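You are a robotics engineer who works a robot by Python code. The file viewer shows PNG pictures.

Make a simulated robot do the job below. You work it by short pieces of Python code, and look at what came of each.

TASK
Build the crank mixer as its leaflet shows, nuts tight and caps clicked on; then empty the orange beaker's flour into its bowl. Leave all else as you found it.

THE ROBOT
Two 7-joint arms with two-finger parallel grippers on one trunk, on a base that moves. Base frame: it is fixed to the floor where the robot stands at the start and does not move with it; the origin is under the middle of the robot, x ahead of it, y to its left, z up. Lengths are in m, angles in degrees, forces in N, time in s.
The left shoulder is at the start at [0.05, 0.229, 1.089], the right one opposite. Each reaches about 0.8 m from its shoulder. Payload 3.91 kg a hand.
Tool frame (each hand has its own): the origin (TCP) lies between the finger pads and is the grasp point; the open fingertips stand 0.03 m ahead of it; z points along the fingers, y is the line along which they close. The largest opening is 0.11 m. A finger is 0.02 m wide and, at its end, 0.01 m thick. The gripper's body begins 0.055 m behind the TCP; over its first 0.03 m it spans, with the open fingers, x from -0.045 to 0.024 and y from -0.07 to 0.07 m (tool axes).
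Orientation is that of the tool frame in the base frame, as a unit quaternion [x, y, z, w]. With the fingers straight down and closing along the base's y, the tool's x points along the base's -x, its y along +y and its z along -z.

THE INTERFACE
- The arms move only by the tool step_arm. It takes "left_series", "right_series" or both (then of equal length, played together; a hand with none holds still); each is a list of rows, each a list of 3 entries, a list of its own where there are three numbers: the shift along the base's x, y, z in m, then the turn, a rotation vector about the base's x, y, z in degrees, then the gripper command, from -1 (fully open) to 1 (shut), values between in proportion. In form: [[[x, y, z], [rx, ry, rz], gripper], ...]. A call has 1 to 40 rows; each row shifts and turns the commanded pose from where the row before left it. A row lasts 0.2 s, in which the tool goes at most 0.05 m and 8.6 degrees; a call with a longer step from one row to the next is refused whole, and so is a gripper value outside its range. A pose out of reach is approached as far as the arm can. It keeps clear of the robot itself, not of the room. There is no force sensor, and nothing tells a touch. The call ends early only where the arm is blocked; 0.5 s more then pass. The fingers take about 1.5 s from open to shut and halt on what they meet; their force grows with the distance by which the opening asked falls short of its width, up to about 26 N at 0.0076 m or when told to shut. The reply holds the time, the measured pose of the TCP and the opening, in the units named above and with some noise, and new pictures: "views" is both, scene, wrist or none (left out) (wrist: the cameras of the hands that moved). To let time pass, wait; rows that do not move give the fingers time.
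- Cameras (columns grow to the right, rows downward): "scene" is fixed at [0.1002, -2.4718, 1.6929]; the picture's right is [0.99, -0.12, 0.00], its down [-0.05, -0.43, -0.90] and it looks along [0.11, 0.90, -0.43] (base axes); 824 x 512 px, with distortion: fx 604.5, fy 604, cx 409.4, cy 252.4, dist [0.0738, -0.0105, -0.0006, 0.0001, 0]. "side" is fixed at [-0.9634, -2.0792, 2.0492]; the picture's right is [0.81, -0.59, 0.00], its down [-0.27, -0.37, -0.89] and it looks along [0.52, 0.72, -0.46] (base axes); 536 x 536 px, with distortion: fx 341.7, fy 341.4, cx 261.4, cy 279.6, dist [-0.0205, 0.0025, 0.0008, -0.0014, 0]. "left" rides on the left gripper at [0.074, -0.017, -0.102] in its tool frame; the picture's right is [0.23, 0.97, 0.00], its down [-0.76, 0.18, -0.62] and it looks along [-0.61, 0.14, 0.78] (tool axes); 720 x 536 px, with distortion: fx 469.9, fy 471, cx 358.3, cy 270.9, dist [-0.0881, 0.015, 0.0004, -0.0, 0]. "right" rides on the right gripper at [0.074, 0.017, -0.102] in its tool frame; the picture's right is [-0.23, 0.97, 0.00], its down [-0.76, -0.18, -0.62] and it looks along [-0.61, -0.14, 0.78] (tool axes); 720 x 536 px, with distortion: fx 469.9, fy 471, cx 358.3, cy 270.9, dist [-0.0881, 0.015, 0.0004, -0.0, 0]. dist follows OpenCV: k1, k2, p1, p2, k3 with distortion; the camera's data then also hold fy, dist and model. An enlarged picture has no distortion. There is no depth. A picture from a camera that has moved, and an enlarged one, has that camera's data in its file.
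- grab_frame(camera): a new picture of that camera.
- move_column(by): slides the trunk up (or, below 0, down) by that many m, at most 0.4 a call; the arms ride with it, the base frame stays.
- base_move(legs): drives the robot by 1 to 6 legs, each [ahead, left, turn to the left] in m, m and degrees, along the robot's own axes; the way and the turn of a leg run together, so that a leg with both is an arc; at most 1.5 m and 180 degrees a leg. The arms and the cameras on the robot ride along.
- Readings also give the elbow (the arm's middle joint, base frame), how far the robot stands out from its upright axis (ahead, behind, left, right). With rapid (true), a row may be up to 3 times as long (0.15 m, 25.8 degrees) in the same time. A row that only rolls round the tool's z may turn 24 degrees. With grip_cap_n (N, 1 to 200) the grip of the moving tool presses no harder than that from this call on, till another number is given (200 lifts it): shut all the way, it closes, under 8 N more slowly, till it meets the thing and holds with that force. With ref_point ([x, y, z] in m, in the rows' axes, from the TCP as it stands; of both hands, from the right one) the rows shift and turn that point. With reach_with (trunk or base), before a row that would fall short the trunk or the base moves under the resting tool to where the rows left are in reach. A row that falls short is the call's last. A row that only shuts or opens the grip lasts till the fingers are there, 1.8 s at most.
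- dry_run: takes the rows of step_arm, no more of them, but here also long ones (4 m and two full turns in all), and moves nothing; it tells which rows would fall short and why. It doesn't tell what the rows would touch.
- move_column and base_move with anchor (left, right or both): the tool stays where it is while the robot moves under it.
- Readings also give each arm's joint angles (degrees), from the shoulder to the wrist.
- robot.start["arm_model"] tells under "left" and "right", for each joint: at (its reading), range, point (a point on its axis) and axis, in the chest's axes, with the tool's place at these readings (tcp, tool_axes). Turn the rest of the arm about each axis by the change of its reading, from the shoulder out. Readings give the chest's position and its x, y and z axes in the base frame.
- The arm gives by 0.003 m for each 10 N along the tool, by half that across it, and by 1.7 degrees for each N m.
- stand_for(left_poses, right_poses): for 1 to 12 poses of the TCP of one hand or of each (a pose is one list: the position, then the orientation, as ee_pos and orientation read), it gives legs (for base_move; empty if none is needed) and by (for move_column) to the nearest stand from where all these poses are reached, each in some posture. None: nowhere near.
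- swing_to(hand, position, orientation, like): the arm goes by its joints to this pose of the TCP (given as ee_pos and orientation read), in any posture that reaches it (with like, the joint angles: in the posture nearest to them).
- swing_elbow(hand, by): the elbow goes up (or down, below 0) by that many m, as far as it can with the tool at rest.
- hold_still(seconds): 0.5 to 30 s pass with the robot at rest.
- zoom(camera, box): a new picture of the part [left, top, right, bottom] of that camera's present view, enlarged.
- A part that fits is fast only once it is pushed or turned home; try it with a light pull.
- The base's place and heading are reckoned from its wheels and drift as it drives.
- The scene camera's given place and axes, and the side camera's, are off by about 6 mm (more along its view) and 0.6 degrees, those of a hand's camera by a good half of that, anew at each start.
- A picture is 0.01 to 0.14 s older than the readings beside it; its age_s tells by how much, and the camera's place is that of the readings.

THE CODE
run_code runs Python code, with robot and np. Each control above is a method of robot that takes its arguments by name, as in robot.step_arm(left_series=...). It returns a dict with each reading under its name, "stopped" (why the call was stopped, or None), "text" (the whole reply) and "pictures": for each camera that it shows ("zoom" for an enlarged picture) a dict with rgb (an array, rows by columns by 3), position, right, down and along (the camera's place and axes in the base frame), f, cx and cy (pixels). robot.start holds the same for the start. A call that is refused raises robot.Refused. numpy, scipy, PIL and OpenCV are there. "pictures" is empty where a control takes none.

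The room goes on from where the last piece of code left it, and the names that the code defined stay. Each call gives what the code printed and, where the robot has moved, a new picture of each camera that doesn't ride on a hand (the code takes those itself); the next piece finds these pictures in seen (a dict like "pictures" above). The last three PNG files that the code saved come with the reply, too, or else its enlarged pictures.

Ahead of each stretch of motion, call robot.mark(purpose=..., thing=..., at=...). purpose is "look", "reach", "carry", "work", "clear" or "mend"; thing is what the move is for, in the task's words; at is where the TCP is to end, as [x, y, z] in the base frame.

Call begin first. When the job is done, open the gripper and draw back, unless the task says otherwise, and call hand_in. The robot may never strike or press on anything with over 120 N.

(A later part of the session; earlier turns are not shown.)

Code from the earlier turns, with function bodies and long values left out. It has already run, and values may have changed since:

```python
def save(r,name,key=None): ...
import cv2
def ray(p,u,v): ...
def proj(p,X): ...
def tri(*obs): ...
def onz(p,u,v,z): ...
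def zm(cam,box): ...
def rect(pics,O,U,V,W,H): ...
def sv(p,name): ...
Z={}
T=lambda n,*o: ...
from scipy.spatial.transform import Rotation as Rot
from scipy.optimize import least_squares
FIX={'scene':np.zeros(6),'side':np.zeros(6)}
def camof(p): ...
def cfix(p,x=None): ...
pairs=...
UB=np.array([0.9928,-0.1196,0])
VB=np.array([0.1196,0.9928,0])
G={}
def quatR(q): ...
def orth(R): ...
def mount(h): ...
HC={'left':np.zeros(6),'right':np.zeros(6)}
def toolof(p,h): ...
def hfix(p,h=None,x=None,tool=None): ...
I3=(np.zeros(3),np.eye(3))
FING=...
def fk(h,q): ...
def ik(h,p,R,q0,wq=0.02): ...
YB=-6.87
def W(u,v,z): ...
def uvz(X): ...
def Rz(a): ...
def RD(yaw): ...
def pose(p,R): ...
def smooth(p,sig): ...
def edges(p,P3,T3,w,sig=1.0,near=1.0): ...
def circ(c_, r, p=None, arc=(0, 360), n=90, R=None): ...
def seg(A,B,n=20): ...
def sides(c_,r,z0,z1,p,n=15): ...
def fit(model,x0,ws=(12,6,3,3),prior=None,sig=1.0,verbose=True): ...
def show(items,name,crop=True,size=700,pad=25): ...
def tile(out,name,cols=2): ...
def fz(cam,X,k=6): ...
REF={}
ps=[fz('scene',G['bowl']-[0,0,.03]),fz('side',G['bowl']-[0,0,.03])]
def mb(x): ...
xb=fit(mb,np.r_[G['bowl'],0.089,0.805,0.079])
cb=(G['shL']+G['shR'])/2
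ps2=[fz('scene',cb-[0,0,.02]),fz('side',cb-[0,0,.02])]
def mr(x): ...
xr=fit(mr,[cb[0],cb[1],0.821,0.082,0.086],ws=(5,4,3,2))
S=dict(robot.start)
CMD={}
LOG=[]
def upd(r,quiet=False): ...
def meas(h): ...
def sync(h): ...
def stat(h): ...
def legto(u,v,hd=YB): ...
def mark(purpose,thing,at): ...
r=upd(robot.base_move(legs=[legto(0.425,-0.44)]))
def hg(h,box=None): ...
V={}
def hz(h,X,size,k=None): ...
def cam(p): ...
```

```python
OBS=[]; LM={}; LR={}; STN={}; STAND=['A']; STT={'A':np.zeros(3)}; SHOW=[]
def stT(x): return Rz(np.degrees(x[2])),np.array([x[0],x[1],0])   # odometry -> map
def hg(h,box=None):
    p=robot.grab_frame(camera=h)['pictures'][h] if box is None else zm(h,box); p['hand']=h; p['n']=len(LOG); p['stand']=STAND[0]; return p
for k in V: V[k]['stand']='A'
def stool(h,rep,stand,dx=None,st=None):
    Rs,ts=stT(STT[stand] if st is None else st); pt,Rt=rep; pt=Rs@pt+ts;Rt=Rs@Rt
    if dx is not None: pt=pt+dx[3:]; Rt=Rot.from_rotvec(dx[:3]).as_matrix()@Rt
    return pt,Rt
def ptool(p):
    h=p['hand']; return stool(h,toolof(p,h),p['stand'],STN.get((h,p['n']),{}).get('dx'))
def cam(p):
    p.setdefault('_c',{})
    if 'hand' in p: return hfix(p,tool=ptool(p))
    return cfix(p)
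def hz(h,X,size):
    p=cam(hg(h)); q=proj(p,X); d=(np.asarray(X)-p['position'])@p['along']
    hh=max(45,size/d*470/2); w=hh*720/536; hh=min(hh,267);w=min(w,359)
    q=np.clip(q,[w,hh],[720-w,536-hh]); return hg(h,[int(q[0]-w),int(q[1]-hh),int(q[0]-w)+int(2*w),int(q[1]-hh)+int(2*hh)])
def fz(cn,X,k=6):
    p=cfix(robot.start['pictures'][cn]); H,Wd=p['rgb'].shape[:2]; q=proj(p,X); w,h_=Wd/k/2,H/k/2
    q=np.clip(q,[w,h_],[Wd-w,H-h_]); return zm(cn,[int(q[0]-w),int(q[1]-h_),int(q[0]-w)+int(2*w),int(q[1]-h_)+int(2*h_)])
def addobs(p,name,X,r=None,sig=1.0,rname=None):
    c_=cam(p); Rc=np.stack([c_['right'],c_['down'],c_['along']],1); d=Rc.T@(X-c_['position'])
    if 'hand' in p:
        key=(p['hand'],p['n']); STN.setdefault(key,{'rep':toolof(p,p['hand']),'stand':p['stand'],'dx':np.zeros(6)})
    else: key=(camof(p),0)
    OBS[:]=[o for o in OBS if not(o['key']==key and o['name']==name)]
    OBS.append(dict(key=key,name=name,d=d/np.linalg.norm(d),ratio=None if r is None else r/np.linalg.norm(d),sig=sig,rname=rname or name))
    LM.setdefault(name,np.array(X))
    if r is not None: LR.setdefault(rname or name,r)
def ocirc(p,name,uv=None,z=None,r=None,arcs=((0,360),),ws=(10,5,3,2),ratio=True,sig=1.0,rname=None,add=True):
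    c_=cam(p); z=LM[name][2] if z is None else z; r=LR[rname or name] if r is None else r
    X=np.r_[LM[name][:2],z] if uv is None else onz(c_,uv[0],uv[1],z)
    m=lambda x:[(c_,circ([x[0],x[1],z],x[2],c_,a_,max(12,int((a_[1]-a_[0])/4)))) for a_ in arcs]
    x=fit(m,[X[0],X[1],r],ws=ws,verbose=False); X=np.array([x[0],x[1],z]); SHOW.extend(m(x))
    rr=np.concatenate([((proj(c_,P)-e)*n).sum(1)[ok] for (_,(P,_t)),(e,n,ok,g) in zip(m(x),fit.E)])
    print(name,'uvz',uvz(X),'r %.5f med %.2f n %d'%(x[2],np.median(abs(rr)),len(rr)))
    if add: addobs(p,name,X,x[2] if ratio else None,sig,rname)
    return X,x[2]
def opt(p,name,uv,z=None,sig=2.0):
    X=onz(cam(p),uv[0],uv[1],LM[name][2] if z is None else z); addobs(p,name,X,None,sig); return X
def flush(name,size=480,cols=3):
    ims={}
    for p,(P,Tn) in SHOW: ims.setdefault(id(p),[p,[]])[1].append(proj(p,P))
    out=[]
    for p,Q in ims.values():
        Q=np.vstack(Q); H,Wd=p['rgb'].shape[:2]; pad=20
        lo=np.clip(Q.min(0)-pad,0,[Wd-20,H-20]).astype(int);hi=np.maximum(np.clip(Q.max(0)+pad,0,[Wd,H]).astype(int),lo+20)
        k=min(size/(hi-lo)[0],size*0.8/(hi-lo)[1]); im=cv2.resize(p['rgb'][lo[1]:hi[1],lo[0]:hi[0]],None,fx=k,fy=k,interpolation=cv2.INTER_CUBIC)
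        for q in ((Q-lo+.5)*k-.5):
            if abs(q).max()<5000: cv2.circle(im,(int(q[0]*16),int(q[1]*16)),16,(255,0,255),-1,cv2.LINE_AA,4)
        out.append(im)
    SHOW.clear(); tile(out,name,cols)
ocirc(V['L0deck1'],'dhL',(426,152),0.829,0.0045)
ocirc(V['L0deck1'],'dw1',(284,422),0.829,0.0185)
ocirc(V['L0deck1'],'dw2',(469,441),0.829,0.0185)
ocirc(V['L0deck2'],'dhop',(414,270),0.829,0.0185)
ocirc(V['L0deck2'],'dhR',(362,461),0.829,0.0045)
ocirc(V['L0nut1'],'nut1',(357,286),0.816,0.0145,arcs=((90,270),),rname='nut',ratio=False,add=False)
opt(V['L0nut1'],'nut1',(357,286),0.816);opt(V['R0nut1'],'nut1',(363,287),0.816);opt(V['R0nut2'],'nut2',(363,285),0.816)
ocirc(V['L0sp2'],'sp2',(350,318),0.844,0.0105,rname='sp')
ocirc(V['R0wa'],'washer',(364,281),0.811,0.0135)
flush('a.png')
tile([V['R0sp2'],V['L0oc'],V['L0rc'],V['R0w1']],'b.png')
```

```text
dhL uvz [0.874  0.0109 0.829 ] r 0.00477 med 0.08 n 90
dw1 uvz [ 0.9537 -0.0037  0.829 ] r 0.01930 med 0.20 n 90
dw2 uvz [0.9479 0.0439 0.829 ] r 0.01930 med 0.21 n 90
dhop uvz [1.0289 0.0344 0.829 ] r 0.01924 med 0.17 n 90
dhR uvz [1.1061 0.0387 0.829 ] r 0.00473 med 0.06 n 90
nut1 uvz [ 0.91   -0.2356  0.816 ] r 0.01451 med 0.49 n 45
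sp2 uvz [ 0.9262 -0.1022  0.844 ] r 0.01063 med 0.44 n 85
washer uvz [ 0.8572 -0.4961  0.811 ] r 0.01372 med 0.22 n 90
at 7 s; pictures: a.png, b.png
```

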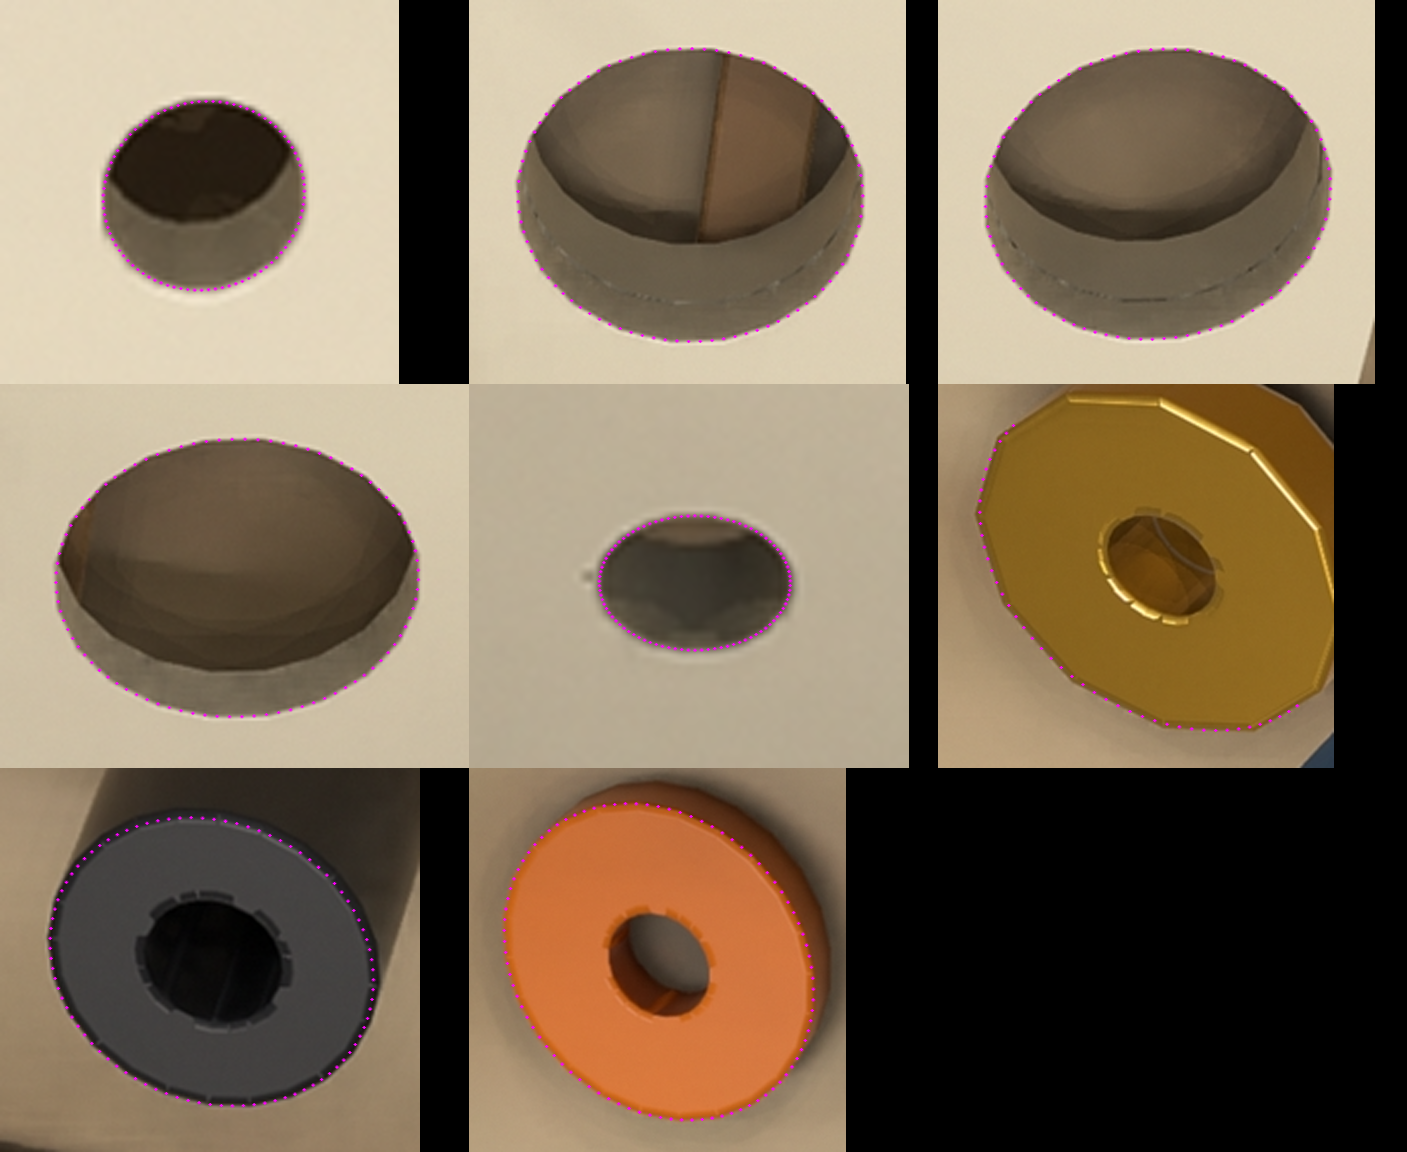

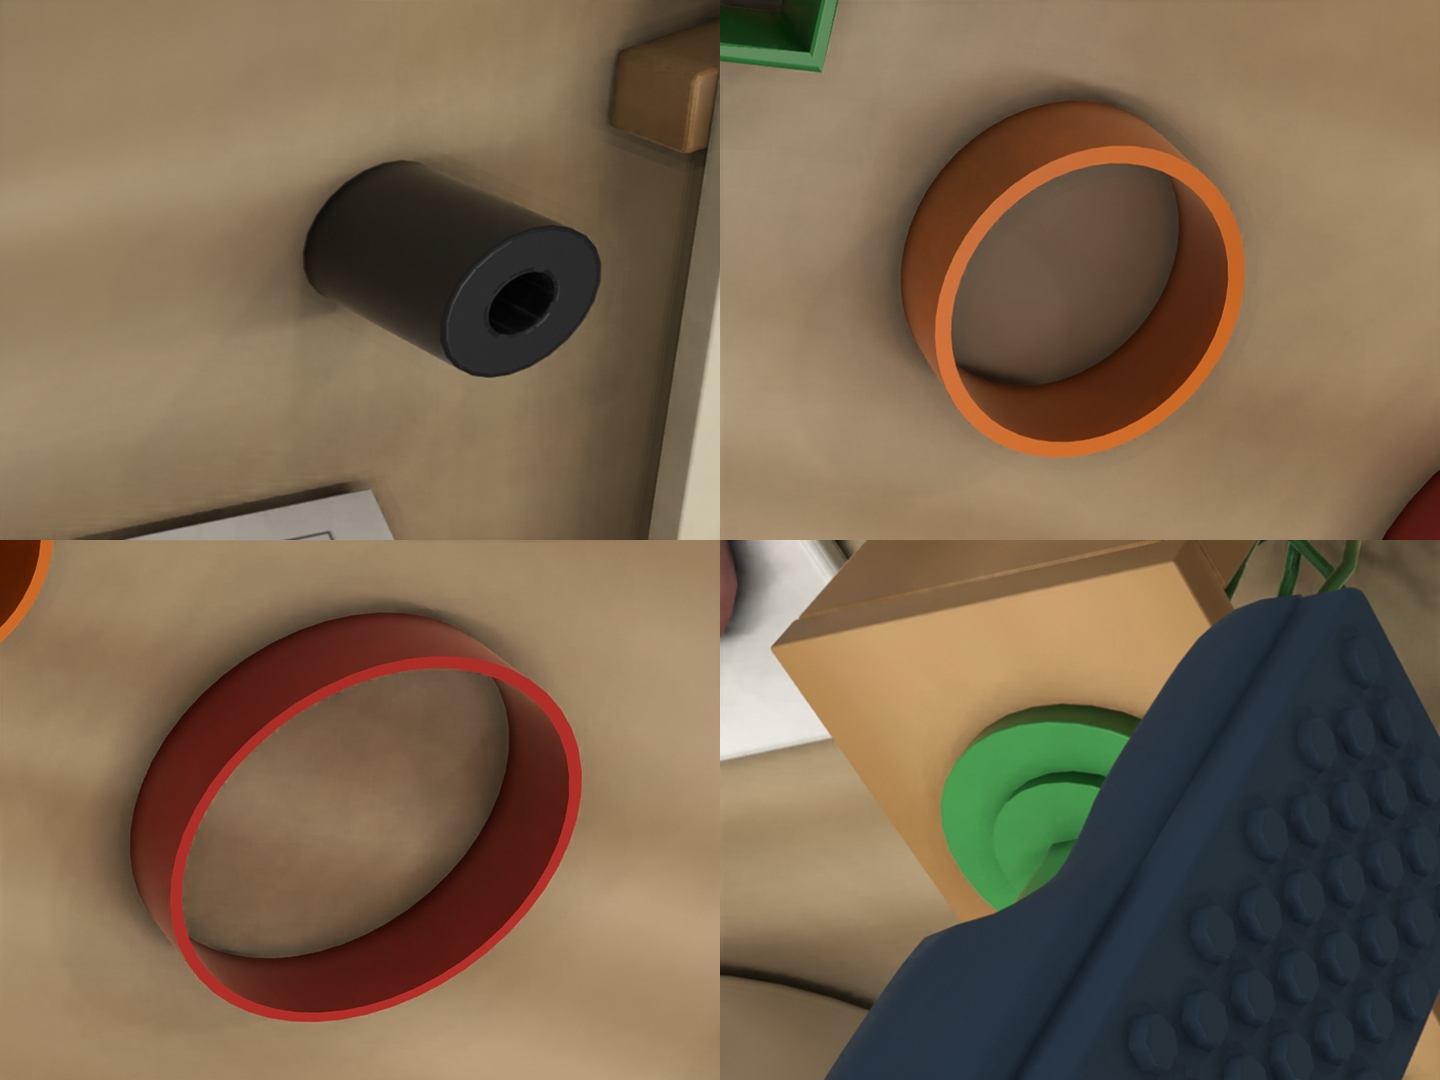

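```python
def peak_uv(p,uv): return uv
ocirc(V['R0sp2'],'sp2',(521,301),0.844,0.0105,rname='sp')
ocirc(V['L0oc'],'oc',(370,301),0.828,0.0235,ws=(5,3,2))
ocirc(V['L0rc'],'rc',(376,299),0.828,0.0415,ws=(5,3,2))
for n,o in pairs.items():
    if n in('dhole',): continue
    for k,u,v in o: opt(Z[k],n,(u,v),G[n][2],sig=1.3)
opt(Z['s1'],'dhL',(480,360.5),sig=1.0)
opt(V['L0deck1'],'dpin',(116,341),sig=3)
opt(V['R0cr'],'crank',(309,171),sig=3); opt(V['R0cr'],'knob',(300,450),sig=6)
ocirc(Z['s1'],'dw1',(596,367.5),0.829,0.0193,ws=(4,3,2),ratio=False)
ocirc(Z['s1'],'dw2',(575,345),0.829,0.0193,ws=(4,3,2),ratio=False)
ocirc(Z['d2'],'dw1',(229,186),0.829,0.0193,ws=(4,3,2),ratio=False)
ocirc(Z['d2'],'dw2',(207,175),0.829,0.0193,ws=(4,3,2),ratio=False)
ocirc(Z['d2'],'dhop',(256,168),0.829,0.0193,ws=(4,3,2),ratio=False)
flush('a.png')
from scipy.sparse import lil_matrix
RAW={k:robot.start['pictures'][k] for k in ('scene','side')}
MT={h:mount(h) for h in ('left','right')}
FX={'left':np.zeros(2),'right':np.zeros(2)}
SP,SR=0.0004,np.radians(0.1)
EXTRA=[]   # extra constraints: (landmark names, function of their positions)
def BA(verbose=True,top=6):
    idx={};x0=[]
    def reg(k,v):
        v=np.atleast_1d(v); idx[k]=np.arange(len(x0),len(x0)+len(v)); x0.extend(v)
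    for h in HC: reg(('hc',h),HC[h]); reg(('fx',h),FX[h])
    for c_ in FIX: reg(('fix',c_),FIX[c_])
    for s_ in STT:
        if s_!='A': reg(('st',s_),STT[s_])
    for k in STN: reg(('stn',k),STN[k]['dx'])
    for n in LM: reg(('lm',n),LM[n])
    for n in LR: reg(('lr',n),LR[n])
    x0=np.array(x0); L0={n:LM[n].copy() for n in LM}; R0=dict(LR); blocks=[]
    def camp(key,x):
        if key[0] in FIX:
            f_=x[idx['fix',key[0]]];p=RAW[key[0]]; R=RAWR[key[0]]@cv2.Rodrigues(f_[:3])[0]; return p['position']+f_[3:],R
        s_=STN[key];h=key[0];hc=x[idx['hc',h]];dx=x[idx['stn',key]];pt,Rt=s_['rep']
        if s_['stand']!='A':
            st=x[idx['st',s_['stand']]];Rs=cv2.Rodrigues(np.array([0,0,st[2]]))[0];pt=Rs@pt+[st[0],st[1],0];Rt=Rs@Rt
        pt=pt+dx[3:];Rt=cv2.Rodrigues(dx[:3])[0]@Rt;Rm,pm=MT[h]
        return pt+Rt@(pm+hc[3:]),Rt@Rm@cv2.Rodrigues(hc[:3])[0]
    for o in OBS:
        key=o['key']; deps=[('lm',o['name'])]+([('lr',o['rname'])] if o['ratio'] else [])
        deps+=[('fix',key[0])] if key[0] in FIX else [('hc',key[0]),('stn',key)]+([('st',STN[key]['stand'])] if STN[key]['stand']!='A' else [])
        def f(x,o=o,key=key):
            c_,R=camp(key,x); d=R.T@(x[idx['lm',o['name']]]-c_); L=np.linalg.norm(d); e=d/L-o['d']
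            r=[e[0]/(0.0004*o['sig']),e[1]/(0.0004*o['sig'])]
            if o['ratio']: r.append((x[idx['lr',o['rname']]][0]/L/o['ratio']-1)/(o['sig']*np.hypot(0.001,0.00012/o['ratio'])))
            return np.array(r)
        blocks.append((f,deps,(key,o['name'])))
    for h in HC:
        def f(x,h=h):
            hc=x[idx['hc',h]];fx=x[idx['fx',h]];r=[]
            for it in FING[h]:
                p,uv,(ax,s_)=it[:3]; hw=it[3]/2 if len(it)>3 else .055
                r+=list((proj(hfix(p,h,hc,I3),[ax*(1+fx[1]),s_*(hw+fx[0]),.03])-uv)/3)
            return np.r_[r,hc[:3]/0.004,hc[3:]/0.003,fx[0]/0.0005,fx[1]/0.03]
        blocks.append((f,[('hc',h),('fx',h)],('fing',h)))
    for c_ in FIX: blocks.append((lambda x,c_=c_:x[idx['fix',c_]]/np.array([.01]*3+[.01]*3),[('fix',c_)],('fixp',c_)))
    for k in STN: blocks.append((lambda x,k=k:x[idx['stn',k]]/np.array([SR]*3+[SP]*3),[('stn',k)],('stn',k)))
    for s_ in STT:
        if s_!='A': blocks.append((lambda x,s_=s_:x[idx['st',s_]]/0.1,[('st',s_)],('st',s_)))
    for n in LM: blocks.append((lambda x,n=n:(x[idx['lm',n]]-L0[n])/np.array([.1,.1,.01]),[('lm',n)],('lm',n)))
    for n in LR: blocks.append((lambda x,n=n:(x[idx['lr',n]]-R0[n])/0.01,[('lr',n)],('lr',n)))
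    for ns,g in EXTRA: blocks.append((lambda x,ns=ns,g=g:np.atleast_1d(g(*[x[idx['lm',n]] for n in ns])),[('lm',n) for n in ns],('ex',ns)))
    x=x0.copy()
    for it in range(5):
        H=np.zeros((len(x),len(x)));b_=np.zeros(len(x));rs_=[]
        for f,deps,tag in blocks:
            r=f(x);ii=np.concatenate([idx[d] for d in deps]);J=np.zeros((len(r),len(ii)))
            for j,i in enumerate(ii):
                x[i]+=1e-6;J[:,j]=(f(x)-r)/1e-6;x[i]-=1e-6
            w=1/(1+(r@r/len(r))/4) if (it>0 and isinstance(tag[0],tuple)) else 1
            H[np.ix_(ii,ii)]+=w*J.T@J;b_[ii]+=w*J.T@r;rs_.append((float(np.sqrt(r@r/len(r))),tag))
        dx=-np.linalg.solve(H,b_);x+=dx
        if abs(dx).max()<2e-5 and it>1: break
    C=np.linalg.inv(H);BA.sd={k:np.sqrt(np.diag(C)[v]) for k,v in idx.items()}
    for h in HC: HC[h]=x[idx['hc',h]];FX[h]=x[idx['fx',h]]
    for c_ in FIX: FIX[c_]=x[idx['fix',c_]]
    for s_ in STT:
        if s_!='A': STT[s_]=x[idx['st',s_]]
    for k in STN: STN[k]['dx']=x[idx['stn',k]]
    for n in LM: LM[n]=x[idx['lm',n]]
    for n in LR: LR[n]=x[idx['lr',n]][0]
    if verbose:
        print('worst',[(round(a_,1),t) for a_,t in sorted(rs_,key=lambda t:-t[0])[:top]])
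        for h in HC: print(h,np.round(HC[h]*1000,2),'sd',np.round(BA.sd['hc',h]*1000,2))
RAWR={k:orth(np.stack([p['right'],p['down'],p['along']],1)) for k,p in RAW.items()}
def lm(*ns):
    for n in ns: print(n,uvz(LM[n]),'sd',np.round(BA.sd['lm',n]*1000,2),'r %.5f'%LR[n] if n in LR else '')
for a_,b_ in (('dhL','dw1'),('dw1','dw2'),('dw1','dhop'),('dw1','dhR'),('nut1','nut2'),('sp1','sp2'),('g1','g2'),('w1','w2'),('postL','postR'),('shL','shR'),('oc','rc')):
    EXTRA.append(((a_,b_),lambda A,B:(A[2]-B[2])/0.0003))
BA(); lm(*LM); print(FIX)
```

```text
sp2 uvz [ 0.9268 -0.1057  0.844 ] r 0.01065 med 0.40 n 84
oc uvz [0.792  0.0951 0.828 ] r 0.02281 med 0.13 n 90
rc uvz [0.8241 0.2108 0.828 ] r 0.04064 med 0.20 n 90
dw1 uvz [ 0.9507 -0.0036  0.829 ] r 0.01896 med 0.06 n 90
dw2 uvz [0.9449 0.0442 0.829 ] r 0.01894 med 0.07 n 89
dw1 uvz [ 0.9522 -0.0038  0.829 ] r 0.01868 med 0.10 n 90
dw2 uvz [0.9461 0.0438 0.829 ] r 0.01879 med 0.06 n 90
dhop uvz [1.028  0.0347 0.829 ] r 0.01881 med 0.03 n 90
worst [(0.7, (('side', 0), 'c4')), (0.7, (('side', 0), 'bcap')), (0.6, ('fing', 'left')), (0.6, (('scene', 0), 'c4')), (0.6, (('side', 0), 'c3')), (0.6, (('side', 0), 'sp2'))]
left [-0.22 -0.29 -4.09 -1.8  -1.24  4.44] sd [3.01 3.05 1.68 0.65 0.57 0.96]
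right [-0.75  3.28 -3.8  -1.26  0.26 -0.43] sd [3.25 3.08 1.64 0.69 0.58 0.96]
dhL [0.8748 0.011  0.8276] sd [1.29 1.08 1.96] r 0.00479
dw1 [ 0.9549 -0.0037  0.8276] sd [1.63 1.1  1.95] r 0.01937
dw2 [0.9491 0.0441 0.8276] sd [1.66 1.27 1.96] r 0.01937
dhop [1.0305 0.0346 0.8276] sd [2.11 1.32 1.97] r 0.01932
dhR [1.108  0.0388 0.8276] sd [2.64 1.44 1.97] r 0.00475
nut1 [ 0.9114 -0.2368  0.814 ] sd [1.23 0.98 1.57] 
nut2 [ 0.8911 -0.3659  0.814 ] sd [1.18 1.   1.57] 
sp2 [ 0.9277 -0.1027  0.8417] sd [1.29 0.92 1.63] 
washer [ 0.8576 -0.4966  0.8084] sd [1.18 1.3  1.57] r 0.01383
oc [0.7922 0.095  0.828 ] sd [2.12 2.74 7.04] r 0.02281
rc [0.8244 0.2107 0.828 ] sd [2.9  4.71 7.04] r 0.04064
postL [ 0.7474 -0.1469  0.9364] sd [2.21 3.38 1.85] 
postR [ 0.7492 -0.3816  0.9364] sd [2.1  3.13 1.84] 
shL [ 0.7459 -0.1502  0.87  ] sd [2.17 3.37 1.92] 
shR [ 0.7492 -0.3834  0.87  ] sd [2.05 3.05 1.91] 
c1 [ 0.6537 -0.1295  0.8145] sd [2.41 4.12 2.6 ] 
c2 [ 0.8425 -0.1216  0.8115] sd [2.64 4.11 2.56] 
c3 [ 0.655  -0.405   0.8145] sd [2.23 3.64 2.44] 
c4 [ 0.8433 -0.4027  0.8143] sd [2.48 3.68 2.4 ] 
sp1 [0.6541 0.1629 0.8417] sd [2.42 3.76 1.66] 
g1 [ 0.6905 -0.4826  0.8207] sd [2.01 3.05 1.96] 
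g2 [ 0.7043 -0.5707  0.8207] sd [2.05 2.98 1.96] 
cap1 [ 0.7229 -0.6326  0.8139] sd [2.29 3.38 2.32] 
crank [ 0.7959 -0.6059  0.8107] sd [1.43 1.72 1.52] 
knob [ 0.8338 -0.6162  0.8417] sd [1.56 1.95 1.54] 
w1 [ 0.955  -0.5794  0.9418] sd [2.46 3.15 1.86] 
w2 [ 1.0198 -0.5785  0.9418] sd [2.58 3.19 1.86] 
hopper [ 1.1094 -0.5789  0.9768] sd [3.23 3.78 2.38] 
bowl [ 1.1027 -0.7767  0.8854] sd [3.33 3.68 2.55] 
bcap [ 0.9208 -0.8852  0.8133] sd [2.95 3.55 2.52] 
beaker [0.974  0.7277 0.8622] sd [4.91 8.25 3.83] 
dpin [ 0.9179 -0.0509  0.8674] sd [1.52 0.98 1.96] 
lTL [ 1.1762 -1.0378  1.0663] sd [4.21 4.05 2.67] 
lTR [ 1.1805 -1.4559  1.0667] sd [5.53 4.45 3.34] 
lBR [ 1.0262 -1.4639  0.8142] sd [4.54 4.07 3.54] 
pink [ 0.9674 -1.3119  0.8531] sd [3.9  3.88 3.03] 
{'scene': array([ 0.0087,  0.0037,  0.0001, -0.0017, -0.0019,  0.0032]), 'side': array([-0.0007, -0.0022, -0.0007,  0.0045,  0.0107,  0.0028])}
at 7 s; pictures: a.png
```

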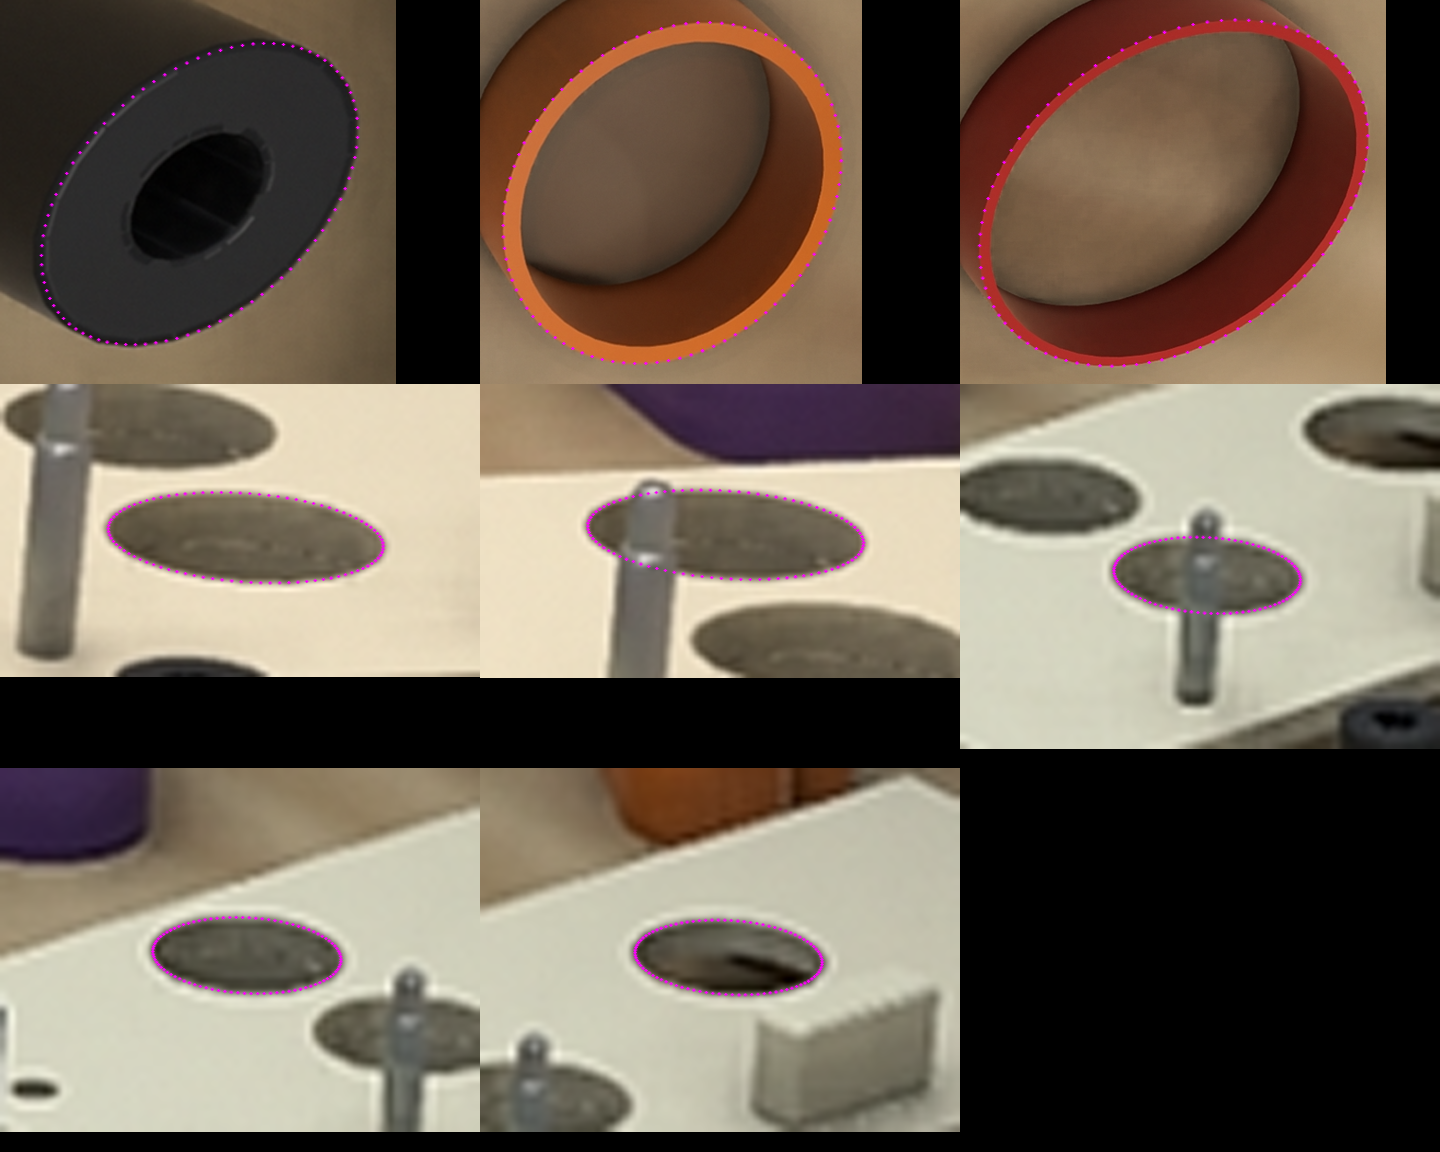

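```python
from scipy.ndimage import uniform_filter1d
GW={'left':0.11,'right':0.11}
def g_of(w): return float(np.clip(1-2*w/0.11,-1,1))
def m2o(p,R):
    Rs,ts=stT(STT[STAND[0]]); return Rs.T@(np.asarray(p)-ts),Rs.T@R
def o2m(p,R):
    Rs,ts=stT(STT[STAND[0]]); return Rs@np.asarray(p)+ts,Rs@R
def cmd(h): return o2m(*CMD[h])
def plan(h,wps,blend=0.4):
    # wps: (p,R,width,speed[,rot speed]) in the map frame; None keeps the value
    p0,R0=CMD[h]; w0=GW[h]; dt=0.01; P=[p0];Q=[Rot.from_matrix(R0).as_quat()];Wd=[w0]
    pa,Ra,wa=p0,R0,w0
    for wp in wps:
        pm,Rm=o2m(pa,Ra); pb,Rb=m2o(pm if wp[0] is None else wp[0],Rm if wp[1] is None else wp[1]); wb=wa if wp[2] is None else wp[2]
        v=wp[3] if len(wp)>3 else 0.22; om=wp[4] if len(wp)>4 else 40
        rv=Rot.from_matrix(Rb@Ra.T).as_rotvec(); n=max(1,int(np.ceil(max(np.linalg.norm(pb-pa)/v,np.degrees(np.linalg.norm(rv))/om,abs(wb-wa)/0.08)/dt)))
        t=np.arange(1,n+1)[:,None]/n; P+=list(pa+t*(pb-pa)); Wd+=list(wa+t[:,0]*(wb-wa))
        for q in (Rot.from_rotvec(t*rv)*Rot.from_matrix(Ra)).as_quat(): Q.append(q if q@Q[-1]>0 else -q)
        pa,Ra,wa=pb,Rb,wb
    X=np.c_[np.array(P),np.array(Q),np.array(Wd)]; k=max(1,int(blend/dt))|1
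    X=np.vstack([np.repeat(X[:1],k//2,0),X,np.repeat(X[-1:],k//2,0)]); X=uniform_filter1d(X,k,axis=0,mode='nearest')
    n=max(1,int(np.ceil((len(X)-1)*dt/0.2))); ii=np.round(np.linspace(0,len(X)-1,n+1)).astype(int); X=X[ii]
    Rr=Rot.from_quat(X[:,3:7]); rows=[]
    for i in range(n): rows.append([[float(v) for v in X[i+1,:3]-X[i,:3]],[float(v) for v in np.degrees((Rr[i+1]*Rr[i].inv()).as_rotvec())],g_of(X[i+1,7])])
    return rows,(pa,Ra,wa)
def go(left=None,right=None,dry=False,blend=0.4,quiet=False,**kw):
    pl={h:plan(h,w,blend) for h,w in (('left',left),('right',right)) if w}; n=max(len(p[0]) for p in pl.values())
    ser={h+'_series':p[0]+[[[0,0,0],[0,0,0],g_of(p[1][2])]]*(n-len(p[0])) for h,p in pl.items()}
    if dry: print(n,'rows:',robot.dry_run(**{k:v[:40] for k,v in ser.items()})['text']); return
    for i in range(0,n,40):
        r=upd(robot.step_arm(**{k:v[i:i+40] for k,v in ser.items()},**kw))
        if r['stopped']: break
    for h,p in pl.items():
        CMD[h]=p[1][:2]; GW[h]=p[1][2]
        if r['stopped']: print(r['text']); stat(h); sync(h)
        elif not quiet: stat(h)
    return r
def grip(h,w,**kw):
    r=upd(robot.step_arm(**{h+'_series':[[[0,0,0],[0,0,0],g_of(w)]]},**kw)); GW[h]=w; stat(h); return r
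def reach(h,p,R):
    c_=np.array(S['chest position']);Rc=orth(np.array(S['chest axes']).T);p,R=m2o(p,R)
    q,e=ik(h,Rc.T@(p-c_),Rc.T@R,np.array(S[h+'_joint angles'])); print(h,np.round(q),'err %.1f'%e,'wrist dist %.3f'%np.linalg.norm(fk(h,q)[2][5]-fk(h,q)[2][1]))
pb=cam(fz('scene',LM['bowl']-[0,0,.03])); pb2=cam(ps[1]) if False else None
def cone(x,p,z0,z1):
    a0=sides([x[0],x[1],0],x[2],z0,z0+1e-3,p,2)[0];a1=sides([x[0],x[1],0],x[3],z1,z1+1e-3,p,2)[0]
    s1=seg(a0[0],a1[0],30);s2=seg(a0[2],a1[2],30); return np.vstack([s1[0],s2[0]]),np.vstack([s1[1],s2[1]])
m=lambda x:[(pb,cone(x,pb,0.818,0.878))]
x=fit(m,[*LM['bowl'][:2]+[-.001,.002],0.080,0.0865],ws=(6,4,3),prior=[.01,.01,1,1]); print(x,np.degrees(np.arctan((x[3]-x[2])/0.06))); show(m(x),'a.png')
def dirv(a_): return np.cos(np.radians(a_))*UB+np.sin(np.radians(a_))*VB
def tilt(a_,t): # tool z leans towards bench direction a_ by t degrees
    return Rot.from_rotvec(np.cross([0,0,-1],dirv(a_))*np.radians(t)).as_matrix()
EZ=np.array([0,0,1.])
Rb=tilt(-9,6)@RD(-99); pbw=LM['bowl']+0.086*dirv(171)
reach('right',pbw+0.06*EZ,Rb);reach('right',pbw-0.01*EZ,Rb);reach('right',W(0.693,-0.334,1.06),Rz(60)@Rb);reach('right',W(0.693,-0.334,.89),Rz(60)@Rb)
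reach('left',LM['sp2']+0.07*EZ,RD(0));reach('left',W(.746,-.15,1.0),RD(0));reach('left',W(.746,-.383,1.0),RD(0));reach('left',LM['sp1']+0.02*EZ,RD(0))
go(right=[(pbw+0.07*EZ-0.007*dirv(-9),Rb,0.04)],left=[(LM['sp2']+0.075*EZ,RD(0),0.034)],dry=True)
```

```text
fit med px 0.08 inl 0.98 n 62
[ 1.0011 -0.9011  0.0788  0.0869] 7.623097149165017
right [ 66.  41. -59.  70.  65. -92. 122.] err 0.0 wrist dist 0.524
right [ 61.  39. -61.  65.  63. -83. 120.] err 0.0 wrist dist 0.537
right [  73.  -10.  -70.  110.   75. -114.  152.] err 0.0 wrist dist 0.382
right [  52.   -3.  -85.  107.   50. -102.  141.] err 0.0 wrist dist 0.396
left [ 61.  54. -65.  87.  73. -90.  29.] err 0.0 wrist dist 0.469
left [ 60.  77. -60. 135.  87. -95.  55.] err 0.0 wrist dist 0.272
left [  68.   25.  -70.  126.   79. -110.   95.] err 0.0 wrist dist 0.312
left [ 59. 106. -96.  95.  96. -54. -13.] err 0.0 wrist dist 0.441
15 rows: every row is in reach
at 7 s; pictures: scene, side, a.png
```

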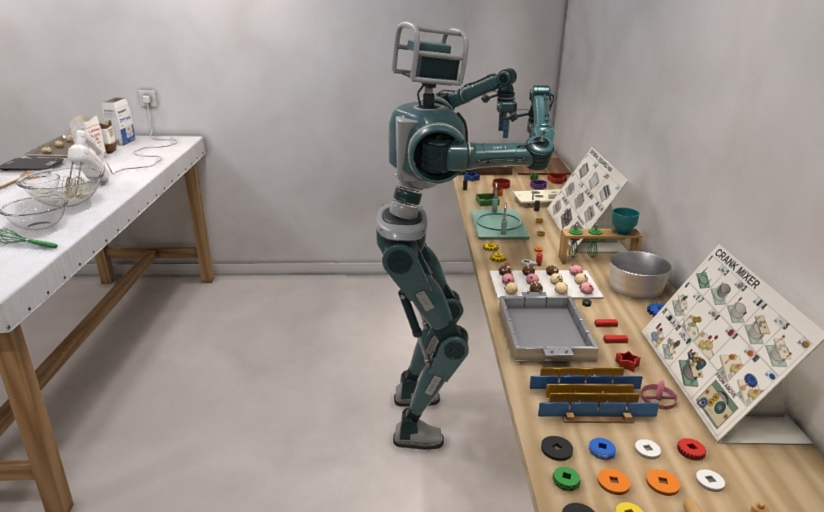

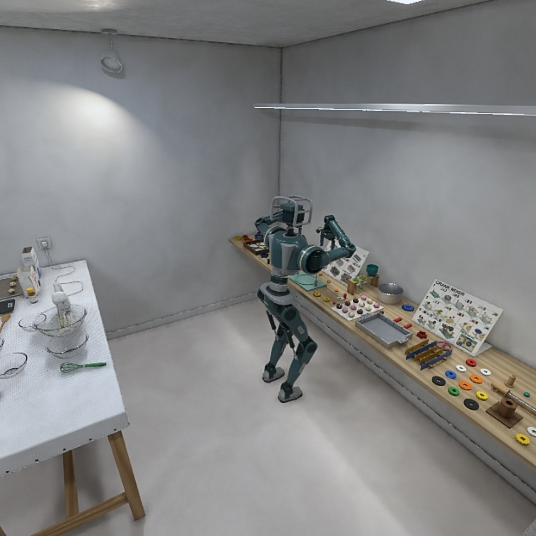

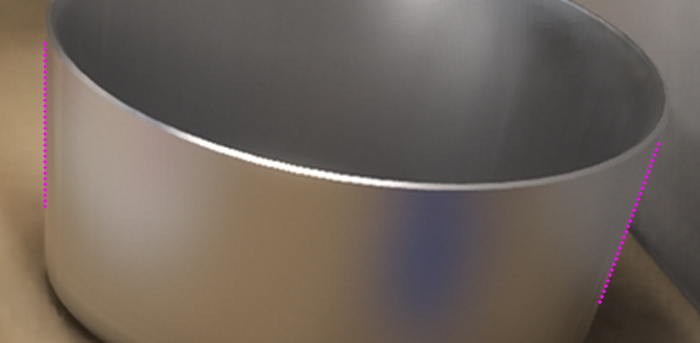

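```python
Rb=tilt(-9,7.6)@RD(-99); bc=np.array([1.0011,-0.9011,0.886]); pbw=bc+0.0865*dirv(171); zb=Rb[:,2]
mark('reach','bowl',pbw+0.01*zb)
go(right=[(W(0.96,-0.68,1.05),tilt(-9,6)@RD(-85),0.05),(pbw-0.06*zb,Rb,0.04)],blend=0.6)
V['R1']=hg('right'); sv(V['R1'],'a.png')
```

```text
right t 10.7 uvz [ 1.0106 -0.7615  0.9471] err mm [ 2.23 -1.44  1.63] rot [0.13 0.13 0.04] w 0.0397 q [78.4, 46.1, -82.5, 74.4, 78.1, -81.0, 127.7] chest [ 0.434  -0.4453  1.1969]
at 11 s; pictures: scene, side, a.png
```

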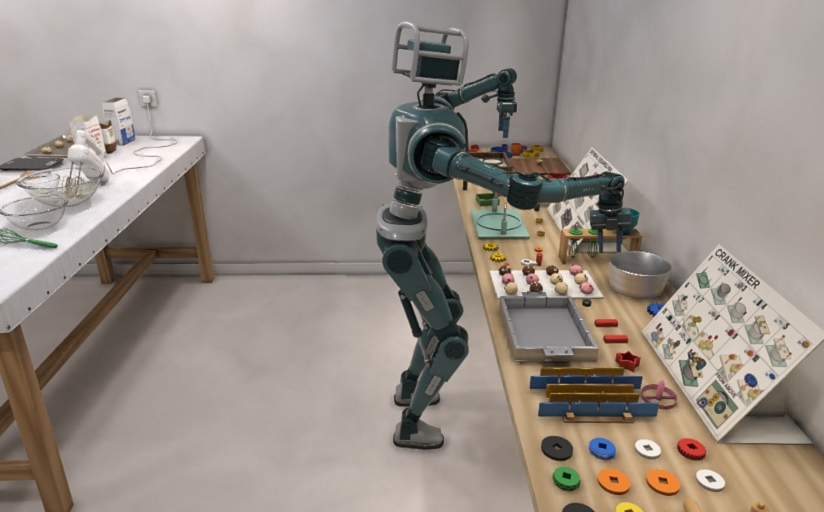

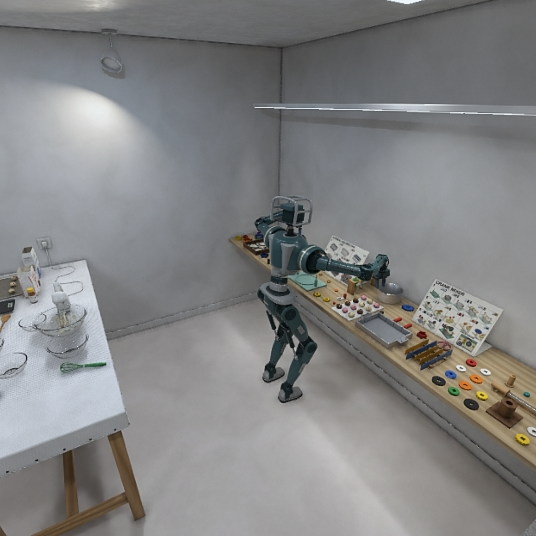

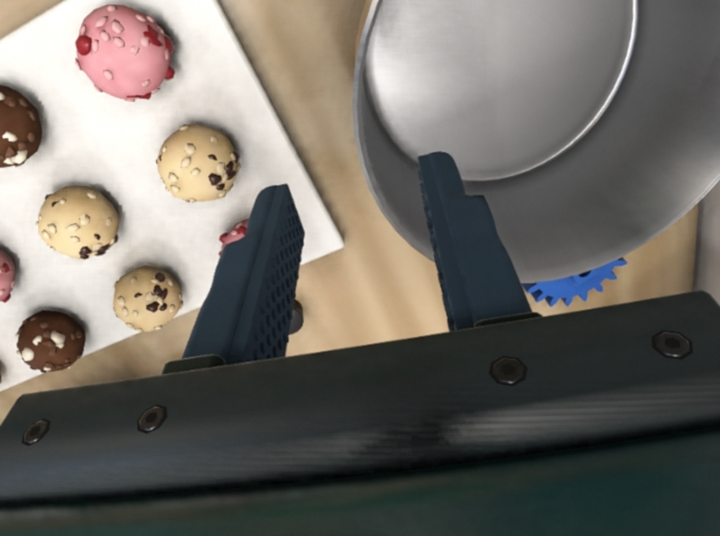

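```python
V['R1a']=hg('right',[330,0,720,290]); V['R1f']=hg('right',[240,135,480,314])
c1=cam(V['R1a']); pb=cam(fz('scene',LM['bowl']-[0,0,.03]))
a0=np.degrees(np.arctan2(*(c1['position']-bc)[[1,0]]))
m=lambda x:[(c1,circ(x[:3],x[3],c1,(15,60),30)),(c1,circ(x[:3],x[3],c1,(115,190),40)),(pb,circ(x[:3],x[3],pb,(100,190),40)),(pb,circ(x[:3],x[3],pb,(250,290),20))]
x=fit(m,[*bc,0.0882],ws=(8,4,3),prior=[.002,.002,.002,.0002]); print(uvz(x[:3]),x[3],uvz(bc)); show(m(x),'a.png')
c2=cam(V['R1f']); pt,Rt=ptool(V['R1f']); im=V['R1f']['rgb'].copy()
for s_ in(-1,1):
    for ax in(-.0097,.0097): q=proj(c2,pt+Rt@[ax,s_*(.02+FX['right'][0]),.03]); cv2.circle(im,(int(q[0]),int(q[1])),2,(255,0,0),-1)
sv(im,'b.png')
```

```text
fit med px 0.40 inl 0.70 n 100
[ 1.101  -0.7764  0.8876] 0.08611788499271916 [ 1.1017 -0.7749  0.886 ]
at 11 s; pictures: a.png, b.png
```

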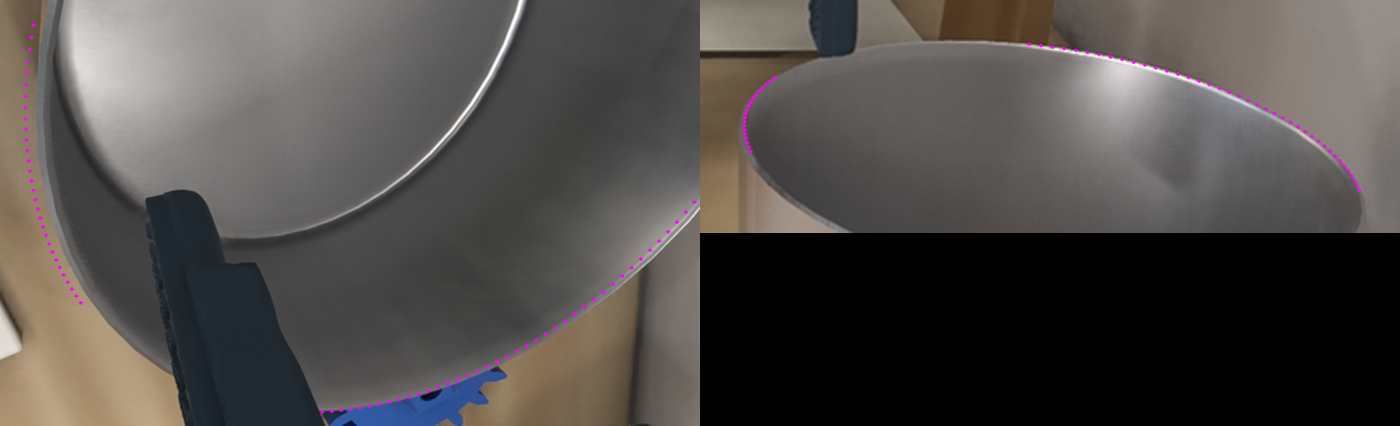

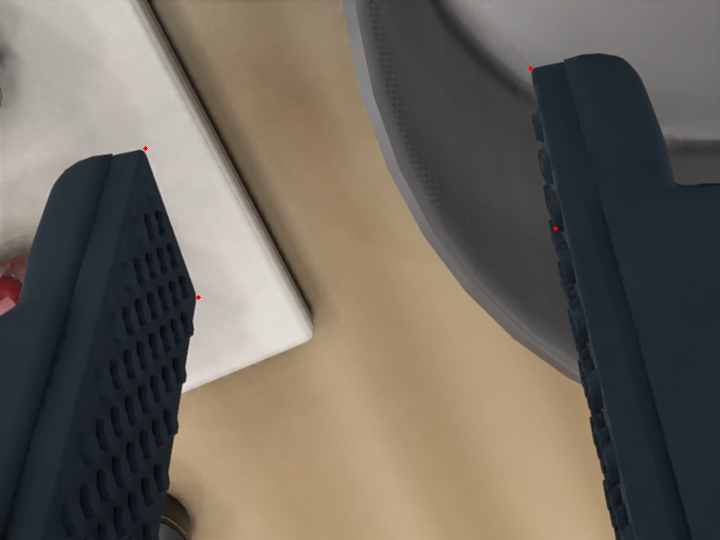

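```python
m=lambda x:[(c1,circ(x[:3],x[3],c1,(15,80),40)),(c1,circ(x[:3],x[3],c1,(115,190),40))]
x=fit(m,[*(bc+0.004*UB),0.0882],ws=(8,4,3),prior=[.01,.01,.003,.0001]); print(uvz(x[:3]),x[3],uvz(bc)); show(m(x),'a.png')
pf=fz('scene',pt+0.0*EZ); c3=cam(pf); im=pf['rgb'].copy()
for s_ in(-1,1):
    for ax in(-.01,.01): q=proj(c3,pt+Rt@[ax,s_*(.02),.03]); cv2.circle(im,(int(q[0]),int(q[1])),1,(255,0,0),-1)
sv(cv2.resize(im[200:420,300:560],None,fx=4,fy=4,interpolation=cv2.INTER_CUBIC),'b.png')
```

```text
fit med px 0.20 inl 0.98 n 81
[ 1.1053 -0.7776  0.8854] 0.08819875849665454 [ 1.1017 -0.7749  0.886 ]
at 11 s; pictures: a.png, b.png
```

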